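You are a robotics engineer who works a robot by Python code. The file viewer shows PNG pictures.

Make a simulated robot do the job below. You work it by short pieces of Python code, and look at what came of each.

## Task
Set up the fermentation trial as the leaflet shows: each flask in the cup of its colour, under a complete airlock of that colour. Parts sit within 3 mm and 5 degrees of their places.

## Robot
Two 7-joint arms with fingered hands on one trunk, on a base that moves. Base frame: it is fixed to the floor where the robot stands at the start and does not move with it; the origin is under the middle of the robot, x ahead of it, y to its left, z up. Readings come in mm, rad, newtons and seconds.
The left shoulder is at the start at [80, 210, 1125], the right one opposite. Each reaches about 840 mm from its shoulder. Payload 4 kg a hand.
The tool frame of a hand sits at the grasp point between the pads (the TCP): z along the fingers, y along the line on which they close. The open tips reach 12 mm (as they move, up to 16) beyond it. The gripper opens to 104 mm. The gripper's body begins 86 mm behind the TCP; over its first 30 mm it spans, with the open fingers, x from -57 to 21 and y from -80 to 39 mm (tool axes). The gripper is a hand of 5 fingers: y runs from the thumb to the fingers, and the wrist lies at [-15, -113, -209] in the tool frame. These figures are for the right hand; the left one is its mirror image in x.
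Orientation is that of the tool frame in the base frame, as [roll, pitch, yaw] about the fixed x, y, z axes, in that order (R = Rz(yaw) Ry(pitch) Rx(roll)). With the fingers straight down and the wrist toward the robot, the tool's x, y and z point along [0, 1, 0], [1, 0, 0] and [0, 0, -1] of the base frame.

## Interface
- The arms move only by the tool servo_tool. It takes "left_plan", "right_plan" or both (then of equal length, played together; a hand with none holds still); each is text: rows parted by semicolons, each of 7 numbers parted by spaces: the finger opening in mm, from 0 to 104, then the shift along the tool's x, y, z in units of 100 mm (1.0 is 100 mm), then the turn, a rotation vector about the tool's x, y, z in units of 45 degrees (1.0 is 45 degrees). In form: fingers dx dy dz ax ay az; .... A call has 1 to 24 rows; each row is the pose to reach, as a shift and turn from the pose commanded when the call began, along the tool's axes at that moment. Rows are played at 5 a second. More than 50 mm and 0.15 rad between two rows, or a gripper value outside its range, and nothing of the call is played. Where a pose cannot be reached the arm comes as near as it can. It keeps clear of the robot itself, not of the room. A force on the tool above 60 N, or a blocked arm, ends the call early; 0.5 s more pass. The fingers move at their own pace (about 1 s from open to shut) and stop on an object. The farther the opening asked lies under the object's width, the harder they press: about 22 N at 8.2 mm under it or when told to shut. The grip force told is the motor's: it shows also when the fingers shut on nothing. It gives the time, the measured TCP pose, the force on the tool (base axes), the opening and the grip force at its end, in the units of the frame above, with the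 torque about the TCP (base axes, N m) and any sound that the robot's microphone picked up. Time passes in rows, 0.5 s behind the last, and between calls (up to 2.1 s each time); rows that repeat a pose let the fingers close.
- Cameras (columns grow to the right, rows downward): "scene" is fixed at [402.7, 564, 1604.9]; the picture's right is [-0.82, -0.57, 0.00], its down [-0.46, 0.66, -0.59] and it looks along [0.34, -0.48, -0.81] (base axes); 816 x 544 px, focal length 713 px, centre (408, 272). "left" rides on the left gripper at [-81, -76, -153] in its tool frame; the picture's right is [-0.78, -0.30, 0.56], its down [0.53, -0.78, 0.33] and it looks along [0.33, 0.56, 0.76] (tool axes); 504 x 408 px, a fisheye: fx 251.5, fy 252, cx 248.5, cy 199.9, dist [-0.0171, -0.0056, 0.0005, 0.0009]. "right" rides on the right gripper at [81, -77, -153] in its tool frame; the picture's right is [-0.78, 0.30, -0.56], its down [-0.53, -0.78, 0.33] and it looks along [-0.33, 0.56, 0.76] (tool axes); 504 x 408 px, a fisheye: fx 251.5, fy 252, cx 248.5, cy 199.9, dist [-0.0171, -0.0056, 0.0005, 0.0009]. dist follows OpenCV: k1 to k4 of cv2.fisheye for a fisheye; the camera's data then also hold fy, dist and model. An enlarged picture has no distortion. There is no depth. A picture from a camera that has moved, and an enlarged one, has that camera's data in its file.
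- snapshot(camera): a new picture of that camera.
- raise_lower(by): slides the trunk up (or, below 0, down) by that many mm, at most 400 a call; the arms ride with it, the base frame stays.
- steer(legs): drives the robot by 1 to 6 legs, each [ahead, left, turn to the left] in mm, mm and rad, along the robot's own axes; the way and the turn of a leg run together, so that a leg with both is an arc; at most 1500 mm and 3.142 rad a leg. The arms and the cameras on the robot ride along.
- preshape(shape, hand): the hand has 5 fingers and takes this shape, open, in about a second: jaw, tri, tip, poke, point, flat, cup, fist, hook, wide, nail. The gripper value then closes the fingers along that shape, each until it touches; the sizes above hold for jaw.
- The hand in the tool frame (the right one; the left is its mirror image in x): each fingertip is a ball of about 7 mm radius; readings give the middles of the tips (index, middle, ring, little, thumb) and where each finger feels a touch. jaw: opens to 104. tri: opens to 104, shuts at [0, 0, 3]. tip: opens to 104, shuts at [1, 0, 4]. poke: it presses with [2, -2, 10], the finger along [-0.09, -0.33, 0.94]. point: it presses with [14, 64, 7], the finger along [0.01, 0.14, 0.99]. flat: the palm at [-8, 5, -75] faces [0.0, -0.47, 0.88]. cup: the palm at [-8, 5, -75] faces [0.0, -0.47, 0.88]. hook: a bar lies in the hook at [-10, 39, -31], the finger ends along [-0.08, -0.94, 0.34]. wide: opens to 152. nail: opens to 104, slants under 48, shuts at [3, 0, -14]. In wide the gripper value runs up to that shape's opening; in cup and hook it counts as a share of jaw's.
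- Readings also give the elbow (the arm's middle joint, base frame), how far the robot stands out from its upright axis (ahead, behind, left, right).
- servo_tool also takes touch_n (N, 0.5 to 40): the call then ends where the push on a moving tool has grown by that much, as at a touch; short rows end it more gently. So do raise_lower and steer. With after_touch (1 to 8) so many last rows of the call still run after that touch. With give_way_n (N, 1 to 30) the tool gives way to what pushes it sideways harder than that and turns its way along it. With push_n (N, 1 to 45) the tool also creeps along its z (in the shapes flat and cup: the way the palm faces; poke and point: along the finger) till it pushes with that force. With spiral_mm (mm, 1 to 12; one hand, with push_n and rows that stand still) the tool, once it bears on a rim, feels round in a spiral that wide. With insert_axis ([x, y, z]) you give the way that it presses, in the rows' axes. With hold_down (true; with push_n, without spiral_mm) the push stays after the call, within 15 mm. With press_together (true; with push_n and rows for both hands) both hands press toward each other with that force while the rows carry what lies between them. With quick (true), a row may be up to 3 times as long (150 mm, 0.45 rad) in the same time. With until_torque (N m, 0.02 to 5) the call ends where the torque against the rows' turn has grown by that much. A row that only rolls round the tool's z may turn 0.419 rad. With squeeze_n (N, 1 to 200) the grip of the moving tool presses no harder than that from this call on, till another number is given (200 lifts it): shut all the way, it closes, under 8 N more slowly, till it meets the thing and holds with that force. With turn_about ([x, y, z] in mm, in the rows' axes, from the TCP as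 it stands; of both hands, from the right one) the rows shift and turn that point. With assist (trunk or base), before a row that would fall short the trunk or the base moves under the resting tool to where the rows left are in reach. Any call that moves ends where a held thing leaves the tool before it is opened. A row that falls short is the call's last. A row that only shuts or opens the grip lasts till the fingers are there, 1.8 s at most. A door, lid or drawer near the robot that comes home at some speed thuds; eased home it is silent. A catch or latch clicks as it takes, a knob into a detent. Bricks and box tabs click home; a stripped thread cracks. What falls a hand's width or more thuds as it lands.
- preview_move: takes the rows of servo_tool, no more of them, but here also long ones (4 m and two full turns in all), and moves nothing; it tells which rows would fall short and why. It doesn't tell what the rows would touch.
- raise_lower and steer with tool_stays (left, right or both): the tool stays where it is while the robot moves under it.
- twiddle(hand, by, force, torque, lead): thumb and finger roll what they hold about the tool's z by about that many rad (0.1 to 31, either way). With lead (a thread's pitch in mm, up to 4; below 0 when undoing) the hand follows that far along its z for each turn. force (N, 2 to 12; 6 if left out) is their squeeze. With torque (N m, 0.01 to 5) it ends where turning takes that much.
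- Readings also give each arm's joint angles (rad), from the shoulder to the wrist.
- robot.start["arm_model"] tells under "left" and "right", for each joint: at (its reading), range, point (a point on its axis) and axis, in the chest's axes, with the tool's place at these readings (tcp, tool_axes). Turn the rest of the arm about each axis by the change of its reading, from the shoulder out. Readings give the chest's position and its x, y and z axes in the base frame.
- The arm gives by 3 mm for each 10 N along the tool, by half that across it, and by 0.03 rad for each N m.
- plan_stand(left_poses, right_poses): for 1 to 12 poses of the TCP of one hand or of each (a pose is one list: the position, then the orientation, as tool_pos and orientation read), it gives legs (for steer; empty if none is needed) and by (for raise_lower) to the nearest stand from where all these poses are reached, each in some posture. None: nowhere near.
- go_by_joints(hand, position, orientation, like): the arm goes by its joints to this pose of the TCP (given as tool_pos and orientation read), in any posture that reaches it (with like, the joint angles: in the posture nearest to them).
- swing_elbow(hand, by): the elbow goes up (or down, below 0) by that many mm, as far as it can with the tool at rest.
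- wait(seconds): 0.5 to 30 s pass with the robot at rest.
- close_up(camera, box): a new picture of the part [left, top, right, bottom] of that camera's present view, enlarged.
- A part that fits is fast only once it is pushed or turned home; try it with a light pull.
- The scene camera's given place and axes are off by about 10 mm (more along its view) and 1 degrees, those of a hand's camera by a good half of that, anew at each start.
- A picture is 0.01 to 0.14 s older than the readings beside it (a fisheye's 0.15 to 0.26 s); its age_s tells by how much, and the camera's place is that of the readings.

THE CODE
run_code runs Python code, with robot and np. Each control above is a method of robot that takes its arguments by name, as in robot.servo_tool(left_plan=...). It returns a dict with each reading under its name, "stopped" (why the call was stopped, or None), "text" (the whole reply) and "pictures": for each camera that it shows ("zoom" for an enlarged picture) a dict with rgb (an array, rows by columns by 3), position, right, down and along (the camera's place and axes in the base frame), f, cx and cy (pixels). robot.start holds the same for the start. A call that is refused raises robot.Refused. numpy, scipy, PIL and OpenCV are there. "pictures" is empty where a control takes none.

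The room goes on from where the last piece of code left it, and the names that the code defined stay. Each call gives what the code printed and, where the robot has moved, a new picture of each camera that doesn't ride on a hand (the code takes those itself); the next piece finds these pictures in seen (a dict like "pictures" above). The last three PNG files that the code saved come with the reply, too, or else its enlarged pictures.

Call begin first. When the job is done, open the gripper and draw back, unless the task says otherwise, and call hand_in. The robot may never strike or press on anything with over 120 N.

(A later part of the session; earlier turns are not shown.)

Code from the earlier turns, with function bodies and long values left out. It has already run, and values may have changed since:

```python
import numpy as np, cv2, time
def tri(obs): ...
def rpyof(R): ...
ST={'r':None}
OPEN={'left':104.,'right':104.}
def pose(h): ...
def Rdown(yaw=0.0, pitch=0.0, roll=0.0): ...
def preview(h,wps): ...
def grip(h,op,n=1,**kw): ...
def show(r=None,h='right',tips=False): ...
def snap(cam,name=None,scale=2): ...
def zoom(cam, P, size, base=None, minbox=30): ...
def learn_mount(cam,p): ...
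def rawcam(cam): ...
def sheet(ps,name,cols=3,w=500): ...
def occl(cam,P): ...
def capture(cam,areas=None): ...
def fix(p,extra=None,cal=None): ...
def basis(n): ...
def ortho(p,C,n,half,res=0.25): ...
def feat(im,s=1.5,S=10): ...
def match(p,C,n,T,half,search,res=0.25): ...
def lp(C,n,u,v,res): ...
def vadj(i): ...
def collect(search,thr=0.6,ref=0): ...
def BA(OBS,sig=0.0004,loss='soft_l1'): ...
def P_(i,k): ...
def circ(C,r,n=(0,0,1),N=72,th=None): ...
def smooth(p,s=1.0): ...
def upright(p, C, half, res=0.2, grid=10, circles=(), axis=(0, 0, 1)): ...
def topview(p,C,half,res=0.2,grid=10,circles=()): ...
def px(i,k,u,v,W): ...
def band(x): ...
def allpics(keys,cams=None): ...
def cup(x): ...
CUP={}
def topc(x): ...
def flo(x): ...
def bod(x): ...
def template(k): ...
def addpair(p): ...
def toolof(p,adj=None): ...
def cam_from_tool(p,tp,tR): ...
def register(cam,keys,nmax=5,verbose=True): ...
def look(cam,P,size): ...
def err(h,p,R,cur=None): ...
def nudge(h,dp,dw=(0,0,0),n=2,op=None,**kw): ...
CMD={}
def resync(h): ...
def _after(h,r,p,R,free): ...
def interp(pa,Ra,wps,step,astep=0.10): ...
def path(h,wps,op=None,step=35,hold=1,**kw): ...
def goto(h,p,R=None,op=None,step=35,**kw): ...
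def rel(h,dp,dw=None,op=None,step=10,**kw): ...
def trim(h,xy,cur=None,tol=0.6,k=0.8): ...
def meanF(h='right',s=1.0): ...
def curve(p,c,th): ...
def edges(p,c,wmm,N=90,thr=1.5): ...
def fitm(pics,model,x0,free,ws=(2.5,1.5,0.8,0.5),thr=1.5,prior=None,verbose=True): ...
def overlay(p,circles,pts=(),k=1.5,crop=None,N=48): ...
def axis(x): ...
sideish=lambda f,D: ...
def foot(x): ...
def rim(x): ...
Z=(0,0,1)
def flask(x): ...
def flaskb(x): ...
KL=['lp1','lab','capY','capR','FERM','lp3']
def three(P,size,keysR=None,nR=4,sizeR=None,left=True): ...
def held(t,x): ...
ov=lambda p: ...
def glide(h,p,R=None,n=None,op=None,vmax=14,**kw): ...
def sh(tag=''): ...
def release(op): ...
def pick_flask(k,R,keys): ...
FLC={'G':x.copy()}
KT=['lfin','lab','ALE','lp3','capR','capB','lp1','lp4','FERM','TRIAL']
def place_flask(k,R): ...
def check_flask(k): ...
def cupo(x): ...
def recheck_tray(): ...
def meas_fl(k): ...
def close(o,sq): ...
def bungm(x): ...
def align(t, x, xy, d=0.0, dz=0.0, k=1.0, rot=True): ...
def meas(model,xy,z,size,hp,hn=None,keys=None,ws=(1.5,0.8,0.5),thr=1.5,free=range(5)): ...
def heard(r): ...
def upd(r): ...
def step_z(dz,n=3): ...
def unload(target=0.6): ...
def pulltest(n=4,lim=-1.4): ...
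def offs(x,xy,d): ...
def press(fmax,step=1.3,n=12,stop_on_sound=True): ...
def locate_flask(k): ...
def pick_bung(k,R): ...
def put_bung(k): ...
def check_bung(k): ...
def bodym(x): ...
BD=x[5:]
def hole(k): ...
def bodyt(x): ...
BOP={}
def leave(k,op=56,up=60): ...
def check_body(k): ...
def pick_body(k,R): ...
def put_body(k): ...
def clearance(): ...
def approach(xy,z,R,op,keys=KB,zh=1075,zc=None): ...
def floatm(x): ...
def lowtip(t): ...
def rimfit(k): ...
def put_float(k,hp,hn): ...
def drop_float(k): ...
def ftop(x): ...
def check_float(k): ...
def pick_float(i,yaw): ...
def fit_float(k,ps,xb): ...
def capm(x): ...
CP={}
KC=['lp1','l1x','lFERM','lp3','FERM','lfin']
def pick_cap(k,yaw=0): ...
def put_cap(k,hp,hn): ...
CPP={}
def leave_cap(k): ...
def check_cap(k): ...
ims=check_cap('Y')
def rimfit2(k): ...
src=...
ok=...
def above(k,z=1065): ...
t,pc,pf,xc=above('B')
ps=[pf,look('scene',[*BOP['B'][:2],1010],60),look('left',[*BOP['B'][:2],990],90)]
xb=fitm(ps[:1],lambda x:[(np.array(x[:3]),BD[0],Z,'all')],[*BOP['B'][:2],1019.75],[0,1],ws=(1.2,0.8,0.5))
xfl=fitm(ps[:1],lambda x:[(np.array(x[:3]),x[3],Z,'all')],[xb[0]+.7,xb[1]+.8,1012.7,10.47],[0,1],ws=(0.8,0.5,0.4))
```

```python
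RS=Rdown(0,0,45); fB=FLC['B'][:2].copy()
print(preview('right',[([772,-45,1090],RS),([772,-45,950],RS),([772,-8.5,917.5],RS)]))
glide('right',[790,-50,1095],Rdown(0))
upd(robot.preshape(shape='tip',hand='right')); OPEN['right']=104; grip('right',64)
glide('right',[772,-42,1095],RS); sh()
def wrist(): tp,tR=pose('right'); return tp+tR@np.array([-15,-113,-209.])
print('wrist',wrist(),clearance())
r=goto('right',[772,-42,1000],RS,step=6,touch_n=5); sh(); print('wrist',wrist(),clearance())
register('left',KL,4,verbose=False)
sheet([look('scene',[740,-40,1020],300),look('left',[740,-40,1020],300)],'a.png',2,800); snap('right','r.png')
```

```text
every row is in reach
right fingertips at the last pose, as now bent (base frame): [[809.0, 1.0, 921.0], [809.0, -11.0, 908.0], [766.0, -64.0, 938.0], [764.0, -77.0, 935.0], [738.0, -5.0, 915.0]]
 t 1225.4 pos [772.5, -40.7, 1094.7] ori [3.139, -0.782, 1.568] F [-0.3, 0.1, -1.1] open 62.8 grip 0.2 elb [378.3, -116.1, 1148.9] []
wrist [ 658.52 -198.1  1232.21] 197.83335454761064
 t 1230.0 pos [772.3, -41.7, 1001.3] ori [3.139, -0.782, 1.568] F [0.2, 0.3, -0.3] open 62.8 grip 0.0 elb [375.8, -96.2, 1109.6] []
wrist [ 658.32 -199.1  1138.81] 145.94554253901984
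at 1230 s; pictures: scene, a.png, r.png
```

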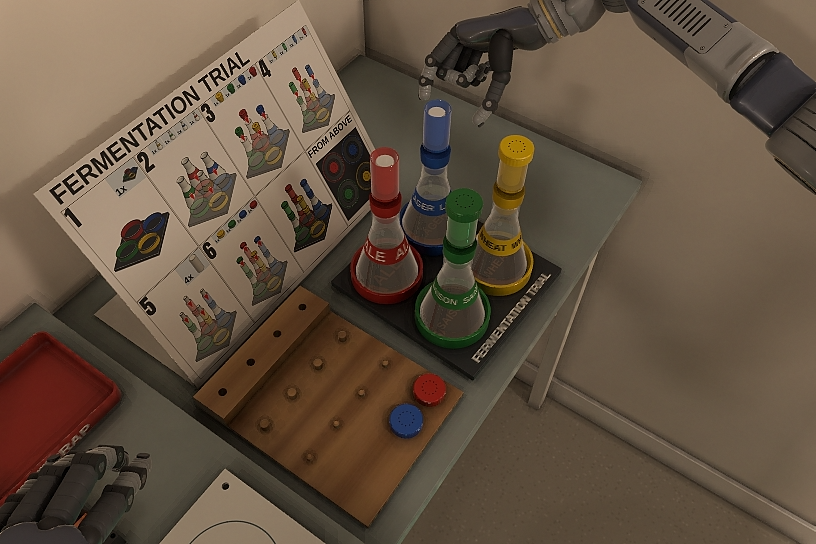

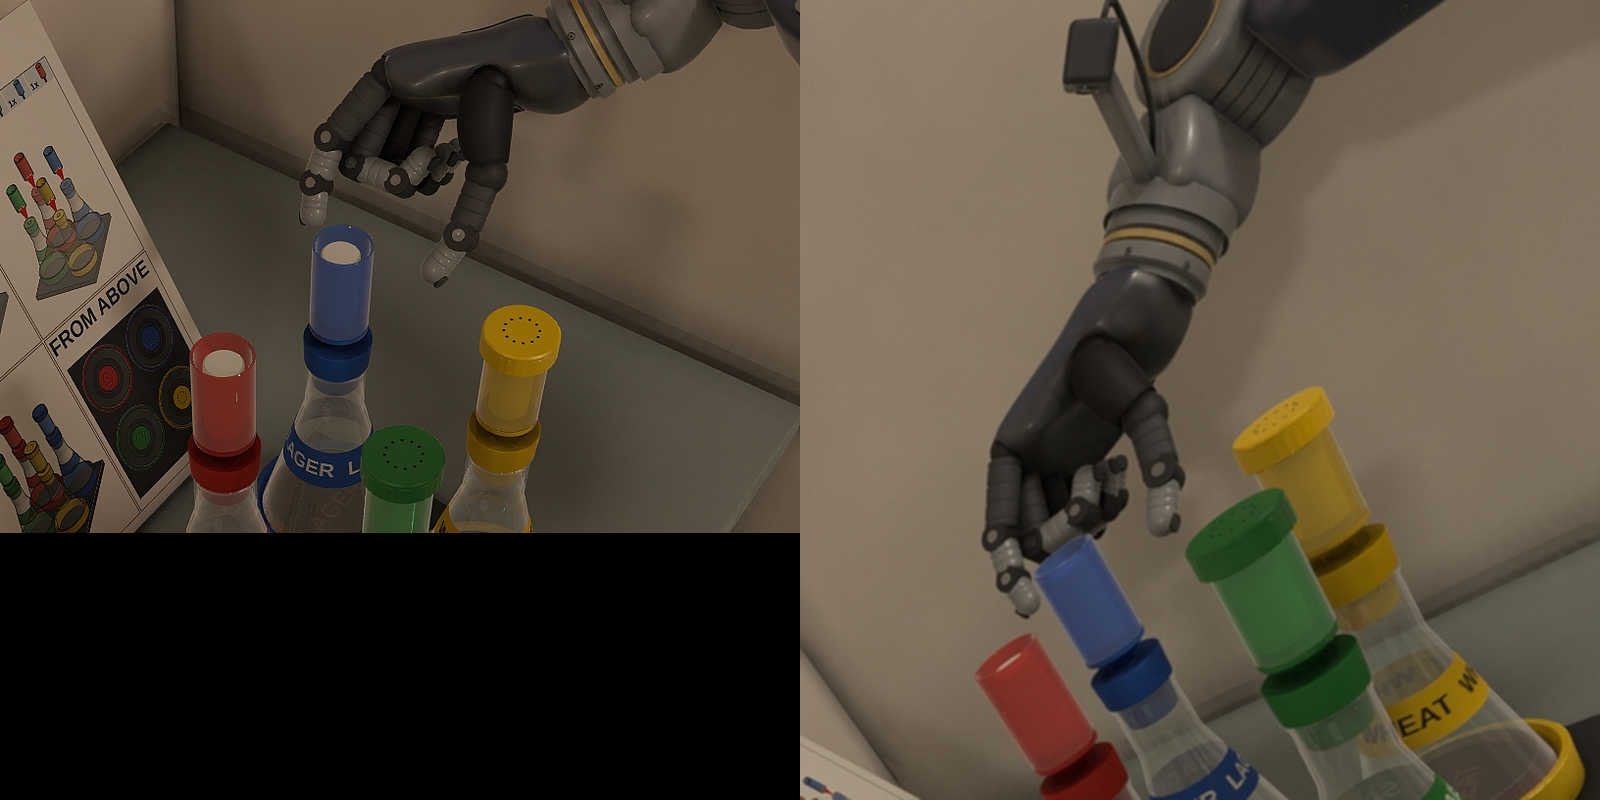

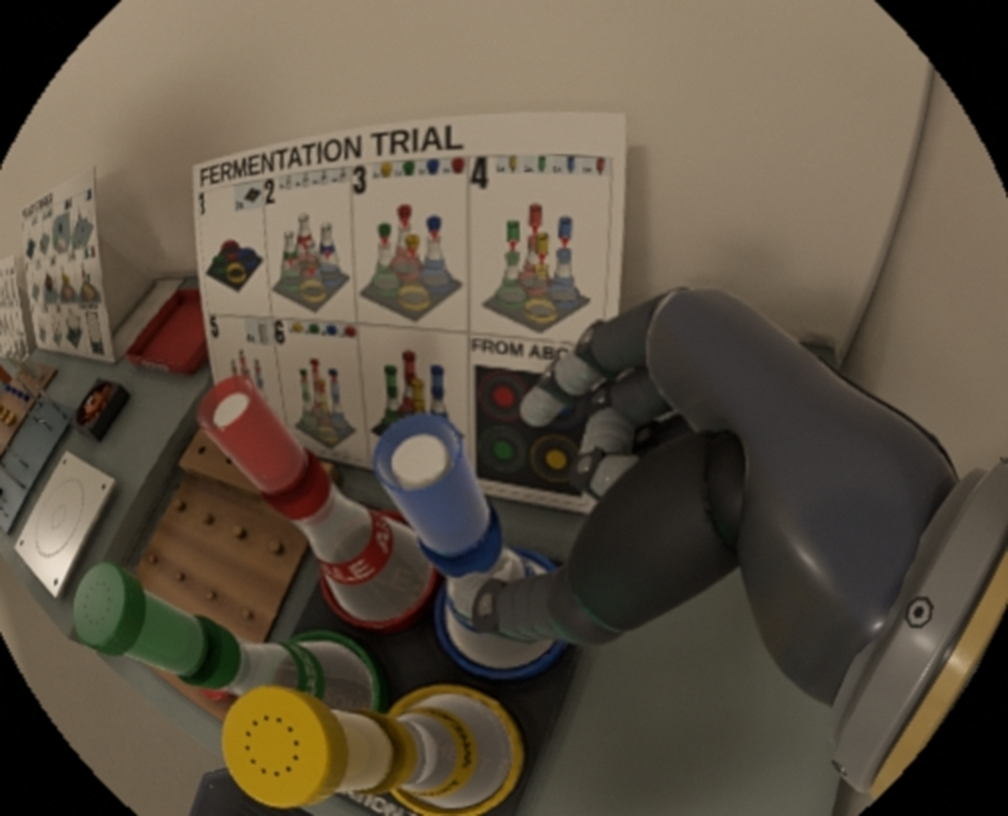

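```python
pa,pb=look('scene',[740,-40,1020],300),look('left',[740,-40,1020],300)
tp,tR=pose('right')
for n,(a,b) in dict(DIP=((397,180),(280,512)),PIP=((350,163),(230,553))).items():
    P,e=tri([(pa,a[0]*1.02,a[1]*1.02),(pb,b[0]*.63,b[1]*.63)]); q=P-tp-tR@[0,0,3.5]; print(n,tR.T@(P-tp),e,'radial',np.hypot(q[0],q[1]),'height',q[2])
g=np.r_[fB,912]-RS@np.array([0.3,0,3.5]); print(g)
r=goto('right',[g[0],-42,g[2]+25],RS,step=6,touch_n=5); sh(); print('wrist',wrist(),clearance())
r=goto('right',g+[0,-12,8],RS,step=3,touch_n=4); sh()
t=register('right',KT,4); register('left',KL,4,verbose=False)
sheet([look('right',[*fB,925],130),look('scene',[*fB,940],170),look('left',[*fB,940],190)],'a.png',3,600)
```

```text
DIP [ -6.05   4.82 -31.41] [0.56 0.56] radial 29.288507855559246 height 20.514417095876333
PIP [-11.53  38.63 -29.59] [0.75 0.75] radial 49.82332799545008 height 15.424694979637287
[772.13  -8.57 914.26]
 t 1233.2 pos [771.1, -42.0, 938.6] ori [3.139, -0.782, 1.568] F [0.8, -0.2, 0.8] open 62.8 grip 0.1 elb [378.1, -81.8, 1094.4] []
wrist [ 657.12 -199.4  1076.11] 121.2666325461957
 t 1235.9 pos [771.8, -20.5, 921.4] ori [3.14, -0.782, 1.567] F [-0.1, -0.3, 0.9] open 62.8 grip 0.1 elb [372.3, -72.4, 1086.0] []
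  reg right ['lp3', 'lp1', 'lp4', 'l1x'] res [0.06 0.04 0.09 0.02] tool [772.24 -18.87 922.24] minus reading [0.44 1.63 0.84] rot mrad [ 0.58 -0.05  0.18]
at 1236 s; pictures: scene, a.png
```

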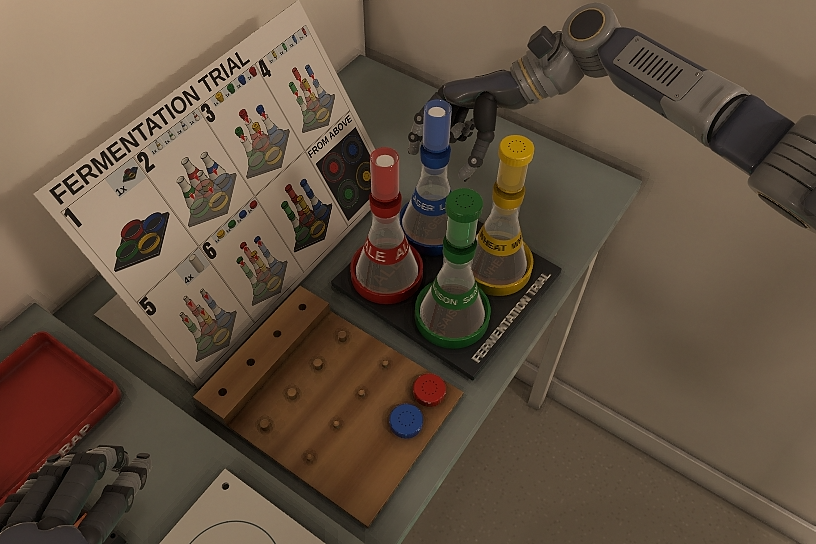

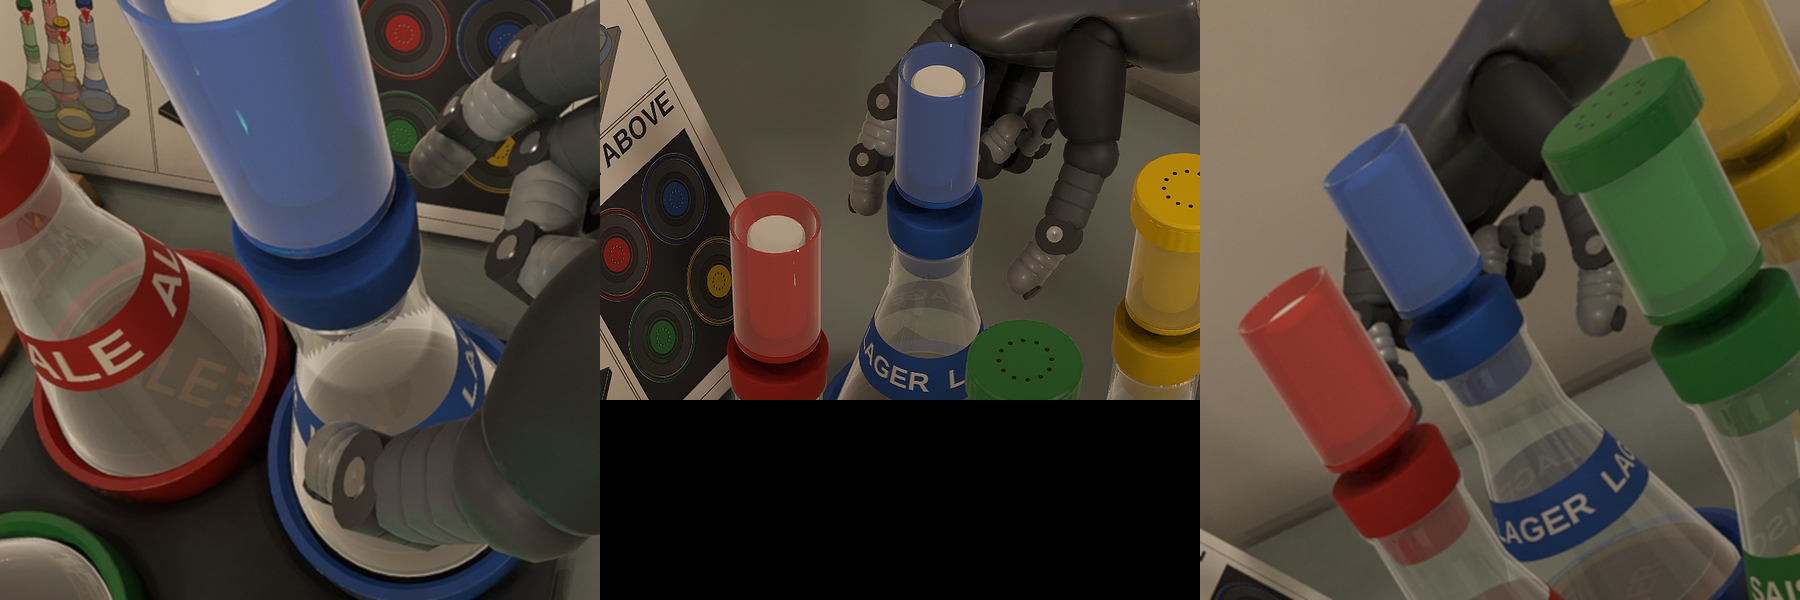

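```python
g=np.r_[fB,910.5]-RS@np.array([0.3,0,3.5])
r=rel('right',g-t[0],step=2,touch_n=4); sh(); assert not r['stopped']
for i in range(4):
    t=register('right',KT,4); e=g-t[0]; print('err',-e)
    if np.linalg.norm(e[:2])<0.6: break
    if i<3: rel('right',e*0.7)
grip('right',42); print(ST['r']['right_fingertips']); grip('right',0,squeeze_n=4); sh(); grip('right',0,squeeze_n=12); print(meanF()); sh()
def meas_B():
    meanF(s=1.0); c=CUP['B'][:2]; t,ps=three([*c,885],150,KT,3)
    x=fitm(ps,flaskb,[*FLC['B'][:2],794,0,0],range(5),ws=(2.5,1.5,1,0.6),thr=2); print('foot off',x[:2]-c,'neck off',(x[:3]+118*axis(x))[:2]-c); meas_B.ps=ps; return x
x=meas_B()
sheet([overlay(p,flaskb(x)) for p in meas_B.ps],'a.png',3,600)
```

```text
t 1238.1 pos [772.1, -10.9, 912.7] ori [3.139, -0.784, 1.565] F [0.7, 1.0, -0.2] open 62.8 grip 0.0 elb [373.0, -65.5, 1079.3] []
  reg right ['lp3', 'lp1', 'lp4', 'l1x'] res [0.13 0.07 0.11 0.04] tool [772.1   -8.19 912.61] minus reading [-0.    2.71 -0.09] rot mrad [-1.02  0.45  2.35]
err [-0.04  0.38 -0.15]
[[0.8, 26.1, 3.7], [-8.4, -4.0, -46.4], [-25.2, -8.6, -54.6], [-35.9, -8.0, -62.4], [-0.7, -27.0, 2.8]]
 t 1240.5 pos [772.0, -10.9, 912.8] ori [3.139, -0.784, 1.565] F [1.0, 0.2, -0.2] open 30.9 grip 4.5 elb [373.0, -65.5, 1079.3] ['right_touch: [[-0.1, 16.3, 4.5], -, -, -, [-0.1, -18.8, 3.2]]']
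[-0.15  0.44  0.18]
 t 1242.2 pos [772.0, -10.8, 912.6] ori [3.139, -0.784, 1.565] F [0.2, 0.8, 0.1] open 29.4 grip 12.3 elb [371.6, -68.9, 1078.3] ['right_touch: [[0.1, 16.1, 3.6], -, -, -, [0.6, -18.4, 2.5]]']
  reg right ['lp3', 'lp1', 'lp4'] res [0.07 0.02 0.08] tool [771.98  -7.96 912.54] minus reading [-0.02  2.84 -0.16] rot mrad [-1.02  0.44  1.89]
  fit [771.49  -5.68 792.96   0.51  -0.35] n 196 med 0.09 in 0.81
foot off [0.84 1.12] neck off [1.89 0.39]
at 1243 s; pictures: scene, a.png
```

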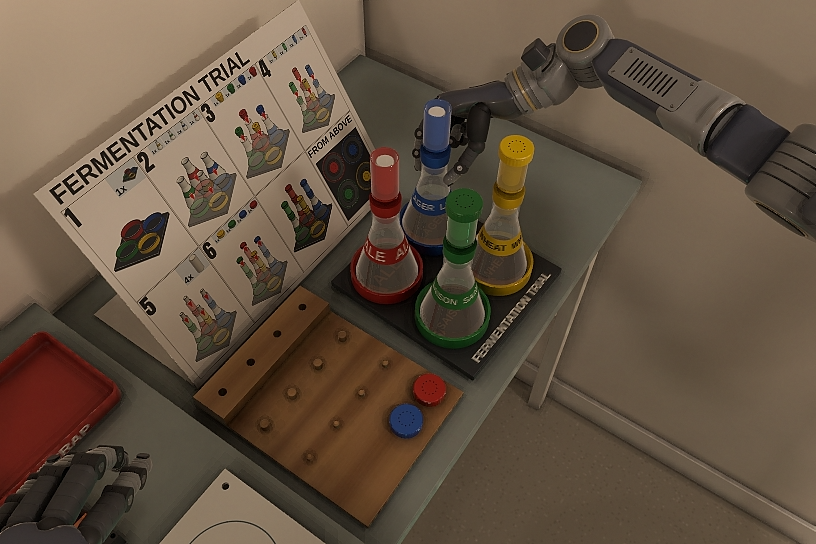

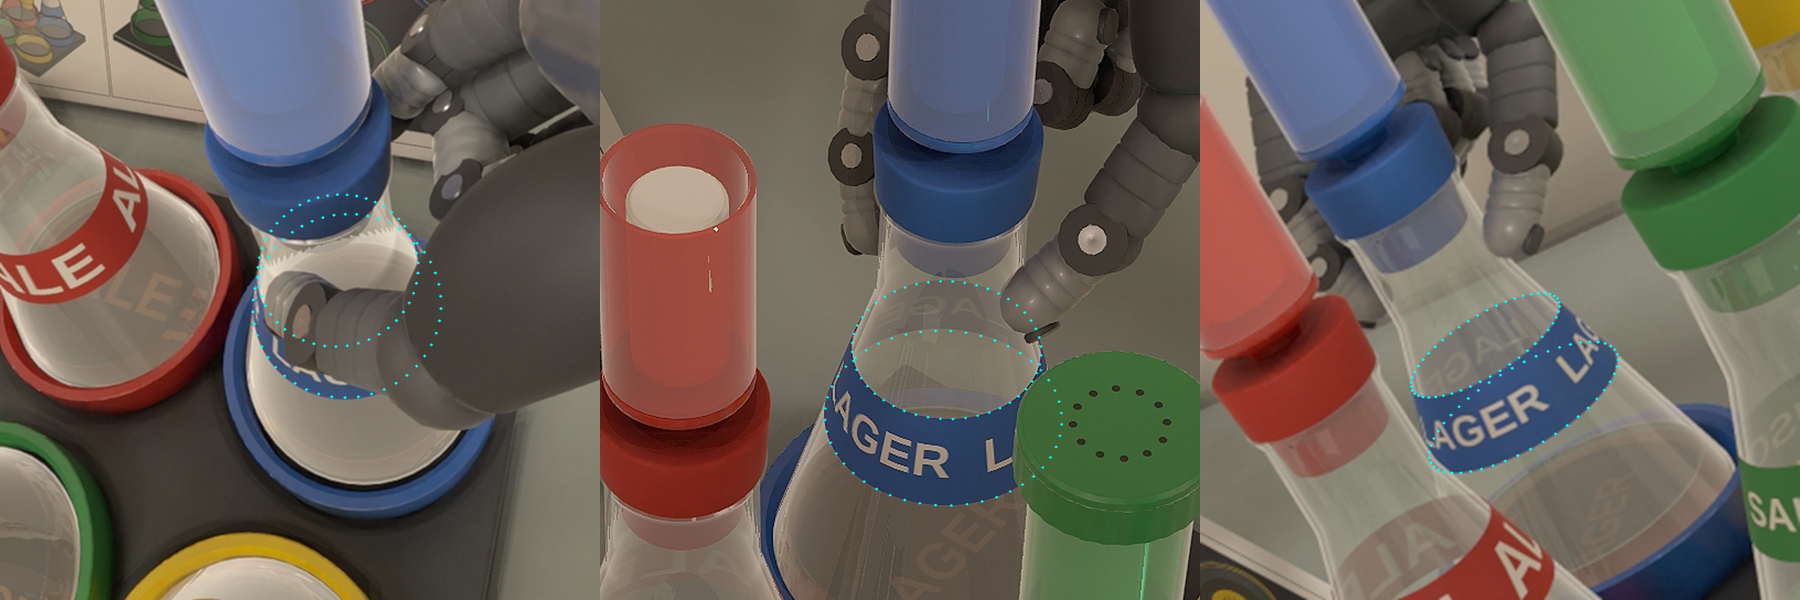

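```python
def stackm(x):
    n=axis(x); o=np.array(x[:3])
    return flaskb(x)+[(o+226.8*n,BD[0],n,lambda f,D:f<0.1),(o+(226.8-BD[1])*n,BD[2],n,lambda f,D:f>0)]
def meas_B(x0):
    meanF(s=1.5); c=CUP['B'][:2]; t,ps=three([*c,935],215,KT,3)
    x=fitm(ps,stackm,x0,range(5),ws=(2.5,1.5,1,0.6),thr=2); print('foot off',x[:2]-c,'neck off',(x[:3]+118*axis(x))[:2]-c); meas_B.ps=ps; return x
x=meas_B([*fB,793,0,0])
for i in range(5):
    F=step_z(0.9)
    if F[2]<-2.3: break
step_z(0.7)
x=meas_B(x+[0,0,1,0,0]); sh()
d=x[:2]-CUP['B'][:2]+[0.3,0.4]; print(d)
d=np.clip(d,-2.5,2.5)
rel('right',[-d[0]*0.9,-d[1]*0.9,0],step=0.5); print(meanF())
x=meas_B(x-[d[0],d[1],0,0,0])
sheet([overlay(p,stackm(x)) for p in meas_B.ps],'a.png',3,600)
```

```text
reg right ['lp3', 'lp1', 'lp4'] res [0.07 0.02 0.08] tool [771.98  -7.97 912.54] minus reading [-0.02  2.83 -0.16] rot mrad [-1.01  0.43  1.88]
  fit [772.55  -6.05 793.16  -0.07  -0.11] n 482 med 0.13 in 0.72
foot off [1.91 0.75] neck off [1.77 0.52]
  dz 0.9 z 913.1 F [ 0.22 -0.01  0.11]
  dz 0.9 z 914.4 F [-0.03 -0.12 -0.78]
  dz 0.9 z 915.7 F [ 0.   -0.29 -2.6 ]
  dz 0.7 z 916.0 F [-0.03 -0.08 -2.78]
  reg right ['lp3', 'lp1', 'lp4'] res [0.04 0.03 0.04] tool [772.15  -8.22 915.62] minus reading [ 0.25  1.78 -0.38] rot mrad [-0.7   0.06  3.53]
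  fit [773.14  -6.99 795.93  -0.28   0.4 ] n 482 med 0.13 in 0.71
foot off [ 2.49 -0.18] neck off [1.92 0.63]
 t 1252.9 pos [771.9, -10.0, 916.0] ori [3.141, -0.784, 1.563] F [0.0, -0.2, -2.8] open 28.6 grip 11.8 elb [372.7, -68.2, 1081.6] ['right_touch: [[0.5, 15.9, 3.9], -, -, -, [-0.1, -18.3, 2.5]]']
[2.79 0.22]
[ 0.15  0.2  -2.37]
  reg right ['lp3', 'lp1', 'lp4'] res [0.05 0.05 0.17] tool [769.58  -8.5  915.79] minus reading [ 0.48  1.6  -0.21] rot mrad [-1.41 -0.13  2.35]
  fit [769.11  -6.3  796.08   0.65  -0.05] n 477 med 0.12 in 0.69
foot off [-1.53  0.5 ] neck off [-0.2  0.4]
at 1257 s; pictures: scene, a.png
```

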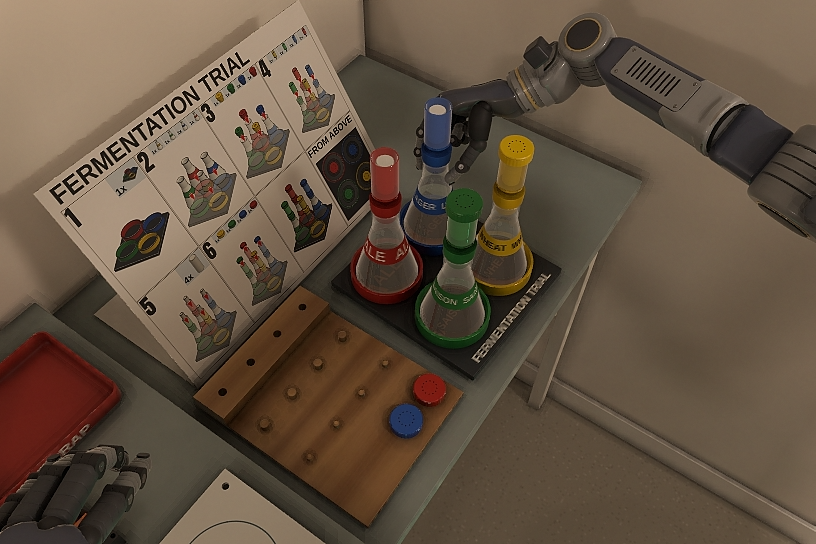

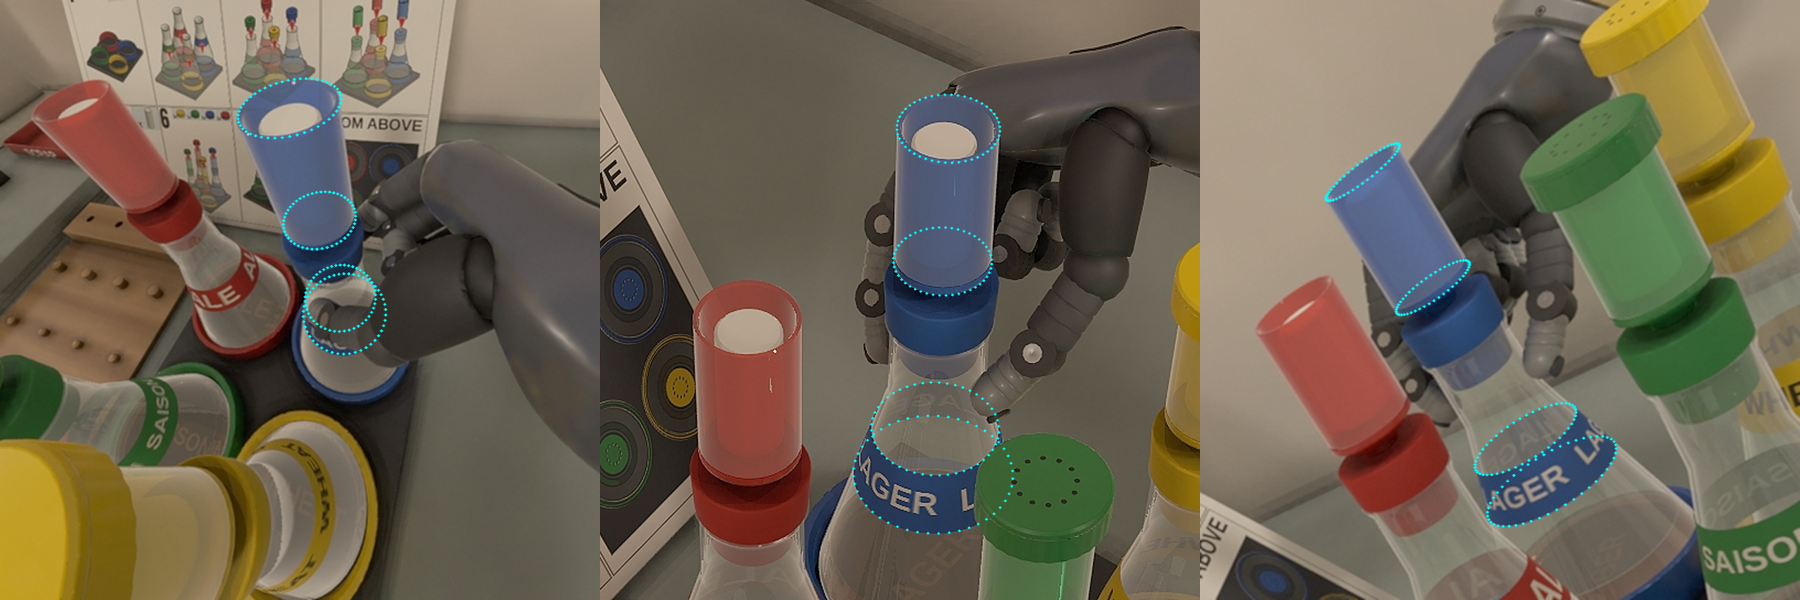

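```python
meanF(s=4); rel('right',[0.3,-0.5,-1.5],step=0.5); F=meanF(); print(F)
for i in range(6):
    if F[2]>-0.5: break
    F=step_z(-0.7)
x=meas_B([*(CUP['B'][:2]+[-0.5,0]),793,0,0]); sh()
```

```text
[ 0.06  0.25 -2.69]
  dz -0.7 z 914.1 F [ 0.24 -0.24 -2.74]
  dz -0.7 z 914.1 F [-0.02  0.17 -2.58]
  dz -0.7 z 913.4 F [-0.45  0.   -1.13]
  dz -0.7 z 913.2 F [-0.4  -0.22 -1.02]
  dz -0.7 z 913.2 F [-0.46 -0.38  2.71]
  reg right ['lp3', 'lp1', 'lp4'] res [0.04 0.01 0.07] tool [769.93  -8.89 911.75] minus reading [-1.07  2.01 -1.45] rot mrad [-0.45  0.3   3.53]
  fit [770.51  -6.81 793.15  -0.04  -0.06] n 482 med 0.13 in 0.70
foot off [-0.13 -0.  ] neck off [-0.2  -0.13]
 t 1272.7 pos [771.0, -10.9, 913.2] ori [3.136, -0.784, 1.566] F [-0.5, -0.5, 2.5] open 29.9 grip 12.4 elb [373.1, -65.2, 1078.4] ['right_touch: [[-0.4, 15.9, 4.0], -, -, -, [1.1, -19.1, 2.8]]']
at 1273 s; pictures: scene, 2573_zoom.png, 2574_zoom.png, 2575_zoom.png
```

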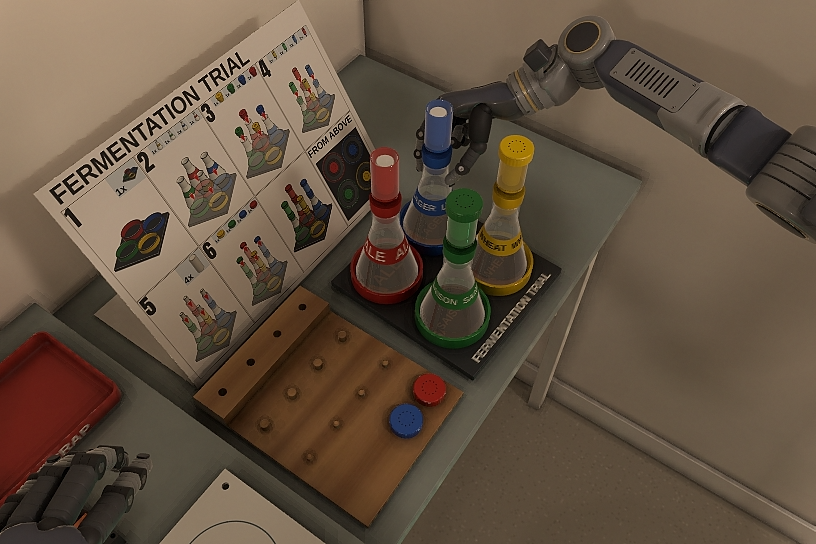

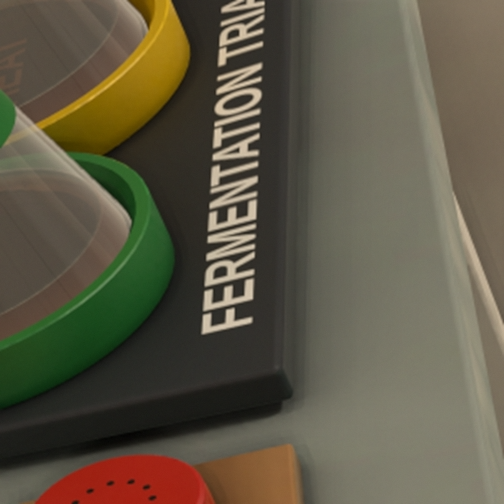

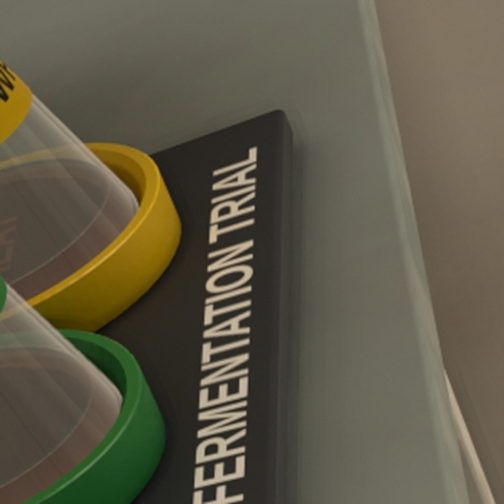

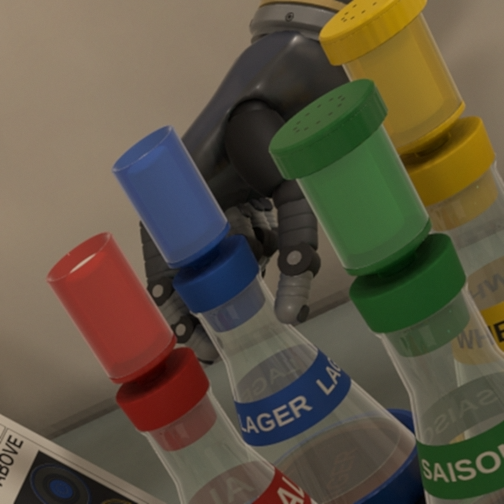

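```python
step_z(0.5); release(64); sh(); resync('right')
r=rel('right',[0.5,-14,3],step=2.5,touch_n=4); assert not r['stopped']
r=goto('right',[772,-42,938],RS,step=4,touch_n=5); assert not r['stopped']
glide('right',[772,-42,1095],RS); glide('right',[790,-50,1095],Rdown(0)); sh()
upd(robot.preshape(shape='tri',hand='right')); OPEN['right']=104; grip('right',54); show(tips=True)
t,pc,pf,xc=above('B')
c=CUP['B'][:2]
ps=[pf,look('scene',[*c,1010],60),look('left',[*c,990],90)]
xb=fitm(ps[:1],lambda x:[(np.array(x[:3]),BD[0],Z,'all')],[*(c+[-0.2,-0.1]),1019.75],[0,1],ws=(1.2,0.8,0.5))
xfl=fitm(ps[:1],lambda x:[(np.array(x[:3]),x[3],Z,'all')],[xb[0]+.6,xb[1]+1,1012.7,10.47],[0,1],ws=(0.8,0.5,0.4))
print('body-cup',xb[:2]-xc[:2],'float-body',xfl[:2]-xb[:2],'float-cup',xfl[:2]-xc[:2],np.linalg.norm(xfl[:2]-xc[:2]))
sheet([topview(pc,xc[:3],55,0.185,10,[(xc[:3],xc[3])]),topview(pf,xfl[:3],20,0.067,5,[(xfl[:3],10.47),(xb[:3],BD[0])]),upright(ps[2],[*xb[:2],990],35,0.117,5)],'a.png',3,600)
FLC['B'][:2]=c; FLC['B']=rimfit2('B'); 
xb3=fitm([look(cam,[*c,990],110) for cam in ('right','scene','left')],lambda x:bodyt(x)[:1],[*xb[:2],1019.75,0,0],range(3),ws=(1.2,0.8,0.5)); BOP['B'][:2]=xb3[:2]
```

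```text
dz 0.5 z 913.4 F [-0.95 -0.76  1.64]
 t 1276.4 pos [771.7, -10.6, 912.9] ori [3.139, -0.784, 1.565] F [0.2, 0.5, 0.0] open 65.0 grip 0.1 elb [373.1, -65.2, 1078.4] []
 t 1289.6 pos [790.6, -50.8, 1095.5] ori [-3.141, -0.002, 1.573] F [-0.8, 0.4, 0.2] open 65.1 grip 0.1 elb [392.4, -132.5, 1223.1] []
t 1292.2 right pos [790.6, -50.8, 1095.4] ori [-3.141, -0.002, 1.573] F [-0.4, 0.8, 0.4] T [0.0, 0.01, -0.04] open 51.9 grip 0.1 elb [392.4, -132.5, 1223.1] stop None
    ['right_mean force: [-0.07, -0.07, -0.1]', "right joints allow a turn about the tool's z of: [2.443, -1.396]"]
   tips [[8.2, 33.1, 3.7], [-8.8, 33.6, 4.5], [-25.1, -6.9, -55.5], [-36.2, -8.3, -62.1], [0.5, -33.0, 3.9]]
  reg right ['lfin', 'lab', 'lp3', 'lp4', 'lFA'] res [0.03 0.03 0.07 0.05 0.11] tool [ 840.4   -84.66 1064.1 ] minus reading [ 0.7   1.04 -0.3 ] rot mrad [ 0.12 -0.05  2.2 ]
  fit [770.64  -6.62 815.52  48.89] n 90 med 0.09 in 0.98
  fit [ 770.51   -7.13 1019.75] n 87 med 0.04 in 0.79
  fit [ 771.14   -6.12 1012.7    10.47] n 90 med 0.06 in 0.98
body-cup [-0.13 -0.51] float-body [0.63 1.02] float-cup [0.49 0.51] 0.7078925535009634
  fit [770.82  -6.89 792.98   0.     0.  ] n 227 med 0.07 in 0.85
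  fit [ 770.58   -6.98 1019.7     0.      0.  ] n 144 med 0.07 in 0.87
at 1294 s; pictures: scene, a.png
```

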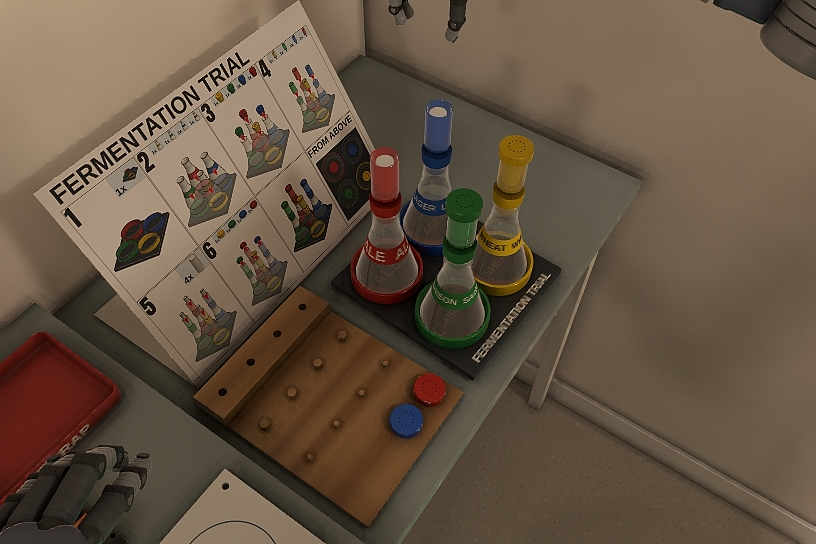

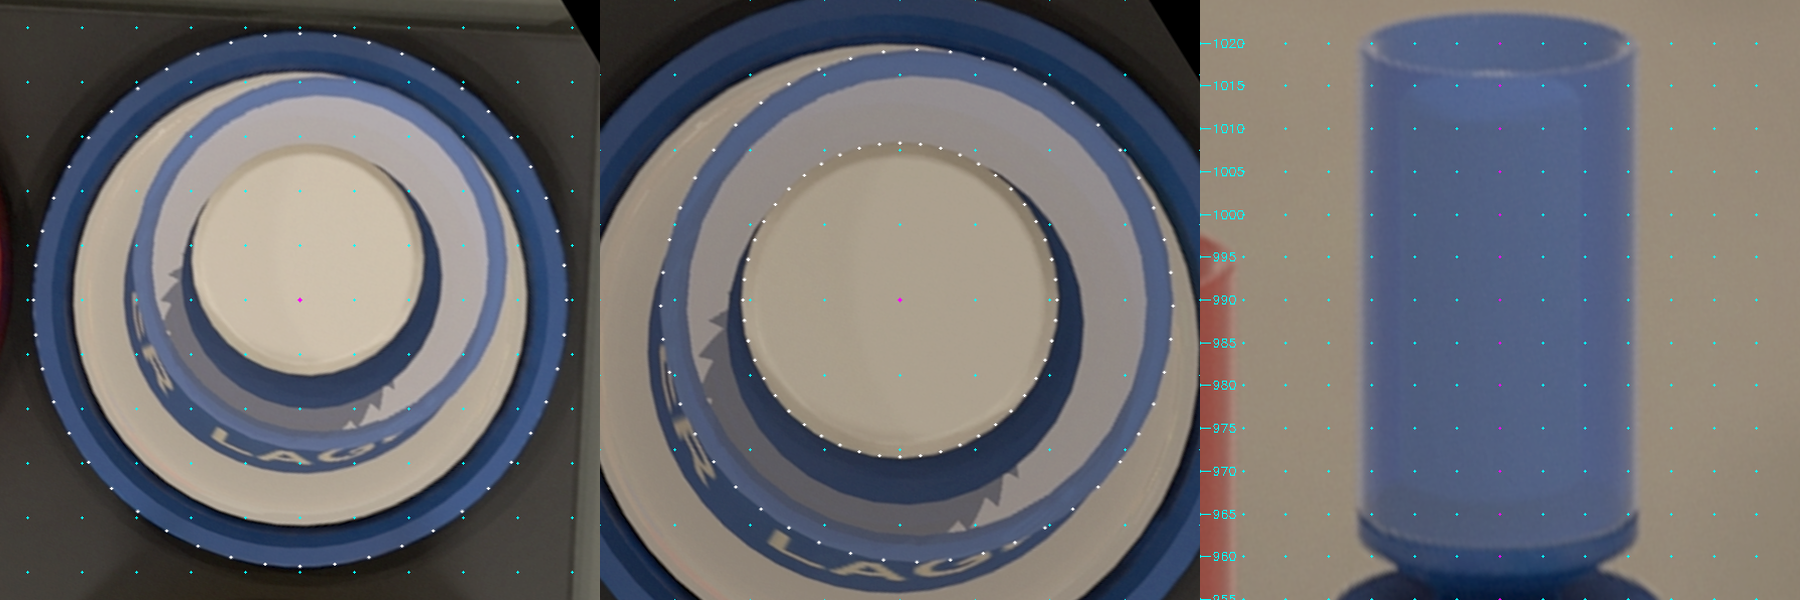

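```python
def pick_cap(k,yaw=0):
    R=Rdown(yaw); xy=CP[k][:2]-(R@np.array([0.0,0.8,0]))[:2]
    t=approach(xy,802.2,R,54,KC,zc=832)
    close(44,15)
    r=rel('right',[0,0,16],step=2.5,touch_n=6); sh(); assert not r['stopped'] and ST['r']['right_opening']>22
    glide('right',CMD['right'][0]*[1,1,0]+[0,0,1085],vmax=25)
pick_cap('B')
try: ok=put_cap('B',np.array([-2.0,0.6,-1.0]),np.array([0,0.01,-1.]))
finally: sheet([overlay(p,capm(put_cap.x)) for p in put_cap.ps],'a.png',3,600)
if ok:
    leave_cap('B'); sheet(check_cap('B'),'a.png',3,600)
```

```text
z 930 forearm clearance 137 [480.0, -53.8, 1158.7]
  z 880 forearm clearance 117 [469.6, -53.1, 1135.1]
  z 832 forearm clearance 105 [465.2, -42.4, 1117.4]
  reg right ['lp3', 'lfin'] res [0.03 0.09] tool [629.37 259.12 832.14] minus reading [0.47 1.92 1.04] rot mrad [ 0.07 -1.26  4.73]
  reg right ['lp3', 'lfin'] res [0.02 0.05] tool [629.21 259.44 801.82] minus reading [0.01 1.14 1.02] rot mrad [-0.09  0.71  2.78]
  err [-0.12  0.03 -0.38]
  forearm clearance 102
 t 1308.5 pos [629.2, 258.3, 800.8] ori [-3.141, -0.002, 1.571] F [-1.0, 0.1, -0.2] open 53.4 grip 0.0 elb [460.5, -38.7, 1109.7] []
soft t 1310.7 pos [629.2, 258.5, 801.0] ori [-3.141, -0.002, 1.573] F [-0.6, -0.1, -0.8] open 32.7 grip 3.7 elb [460.5, -38.7, 1109.7] ['right_touch: [[7.3, 16.8, 3.9], [-7.0, 18.5, 3.6], -, -, [-1.8, -19.5, 3.3]]']
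firm t 1312.4 pos [629.1, 258.6, 801.0] ori [-3.141, -0.002, 1.571] F [0.1, -0.7, 0.0] open 31.0 grip 15.3 elb [460.5, -38.7, 1109.7] ['right_touch: [[7.7, 16.6, 3.9], [-7.8, 19.2, 4.5], -, -, [-1.1, -19.4, 2.7]]']
 t 1314.6 pos [627.9, 258.5, 817.6] ori [-3.141, -0.002, 1.571] F [-0.3, -1.0, -0.8] open 30.6 grip 15.0 elb [459.4, -40.3, 1113.1] ['right_touch: [[6.8, 16.7, 3.5], [-8.0, 19.0, 3.8], -, -, [-1.2, -18.7, 3.5]]']
 t 1326.3 pos [770.7, -5.0, 1045.1] ori [-3.141, -0.002, 1.571] F [-0.2, 0.0, -0.3] open 30.7 grip 14.9 elb [384.0, -130.4, 1188.9] ['right_touch: [[6.4, 16.6, 4.2], [-8.0, 19.5, 3.1], -, -, [-1.2, -19.2, 2.6]]']
  reg right ['lfin', 'lab', 'lp3', 'lp1'] res [0.02 0.03 0.06 0.03] tool [ 770.23   -4.8  1044.88] minus reading [-0.47 -0.   -0.22] rot mrad [1.05 0.18 3.61]
  fit [ 770.88   -6.64 1045.8    -0.09    2.99] n 243 med 0.13 in 0.72
held [-1.84  0.64 -0.93] [ 0.06 -0.   -1.  ]
  fit [770.95  -7.16 792.82   0.     0.  ] n 236 med 0.06 in 0.97
flask minus rim [ 0.37 -0.18]
  reg right ['lfin', 'lab', 'lp3', 'lp1'] res [0.05 0.07 0.11 0.03] tool [ 769.2    -4.62 1035.79] minus reading [-0.1   0.88 -0.81] rot mrad [ 1.48 -0.84  0.58]
  fit [ 769.98   -6.83 1036.16   -0.44   -0.11] n 247 med 0.11 in 0.79
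off [-0.52  0.17] gap 3.861794634787657
 t 1331.8 pos [769.4, -5.7, 1028.8] ori [-3.139, -0.052, 1.574] F [-0.8, -0.5, 0.7] open 30.7 grip 14.9 elb [377.0, -126.5, 1178.4] ['right_touch: [[7.1, 17.0, 3.7], [-7.9, 19.0, 2.5], -, -, [-1.1, -19.3, 3.3]]']
[-0.13  0.03 -0.13]
  reg right ['lfin', 'lab', 'lp3', 'lp1'] res [0.04 0.11 0.16 0.01] tool [ 770.     -5.09 1027.88] minus reading [ 0.6   0.61 -1.02] rot mrad [ 0.46 -1.58  0.14]
  fit [ 770.91   -7.68 1028.08   -0.47   -0.17] n 245 med 0.12 in 0.72
off [ 0.39 -0.68] depth 4.2151455369305495
 t 1335.1 pos [769.0, -5.1, 1024.5] ori [-3.139, -0.052, 1.574] F [1.0, 0.4, 1.5] open 30.7 grip 15.0 elb [372.3, -129.0, 1171.3] ['right_touch: [[7.3, 16.7, 4.2], [-7.4, 18.7, 2.9], -, -, [-0.4, -18.9, 2.4]]']
[ 0.1   0.11 -0.18]
  dz -1.1 z 1024.1 F [-0.16  0.13 -0.42]
  dz -1.1 z 1022.0 F [-0.02 -0.25  0.24]
  dz -1.1 z 1021.7 F [ 0.1  -0.26  2.94]
  dz -1.1 z 1022.7 F [-0.18 -0.27  3.76]
  dz -1.1 z 1022.4 F [-0.22 -0.76  5.58]
  dz -1.1 z 1022.2 F [ 0.01 -0.43  6.8 ]
  dz -1.1 z 1022.0 F [-0.59 -1.01  7.99]
  dz -1.1 z 1021.7 F [-0.44 -0.92 10.04]
  >>> 1348.1 ['heard: snap']
  dz -1.1 z 1020.0 F [-0.85 -0.89 11.65]
snapped True
 t 1348.8 pos [769.3, -5.2, 1020.0] ori [3.136, -0.053, 1.576] F [-0.3, -1.6, 11.4] open 30.1 grip 14.7 elb [375.3, -128.3, 1173.1] ['right_touch: [[6.9, 15.8, 3.8], [-7.5, 17.7, 2.4], -, -, [-0.2, -18.3, 3.1]]']
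  reg right ['lfin', 'lab', 'lp3', 'lp1'] res [0.05 0.03 0.07 0.02] tool [ 770.43   -4.54 1020.21] minus reading [1.13 0.66 0.21] rot mrad [-0.83 -0.99 -0.54]
  fit [ 770.58   -6.41 1022.64   -0.45    1.67] n 246 med 0.14 in 0.74
off [0.06 0.34] top 1022.6439239906105
  dz 3.4 z 1021.6 F [-0.49 -0.57  5.68]
  dz 1.7 z 1021.9 F [-0.26 -0.65  4.29]
  dz 1.3 z 1021.7 F [ 0.21 -0.07  2.6 ]
 t 1359.7 pos [769.6, -4.7, 1078.5] ori [-3.141, -0.001, 1.569] F [-0.2, -0.1, 0.1] open 54.5 grip 0.1 elb [388.5, -132.7, 1209.9] []
  reg right ['lfin', 'lab', 'lp3', 'lp1'] res [0.06 0.05 0.09 0.03] tool [ 770.09   -5.22 1077.83] minus reading [ 0.59 -0.32 -0.67] rot mrad [-1.33 -0.56  0.21]
  fit [770.81  -6.65 793.06   0.     0.  ] n 237 med 0.04 in 0.97
B flask off cup centre [0.17 0.15]
  fit [ 770.41   -6.43 1023.12   -0.38    1.8 ] n 279 med 0.12 in 0.81
at 1360 s; pictures: scene, a.png
```

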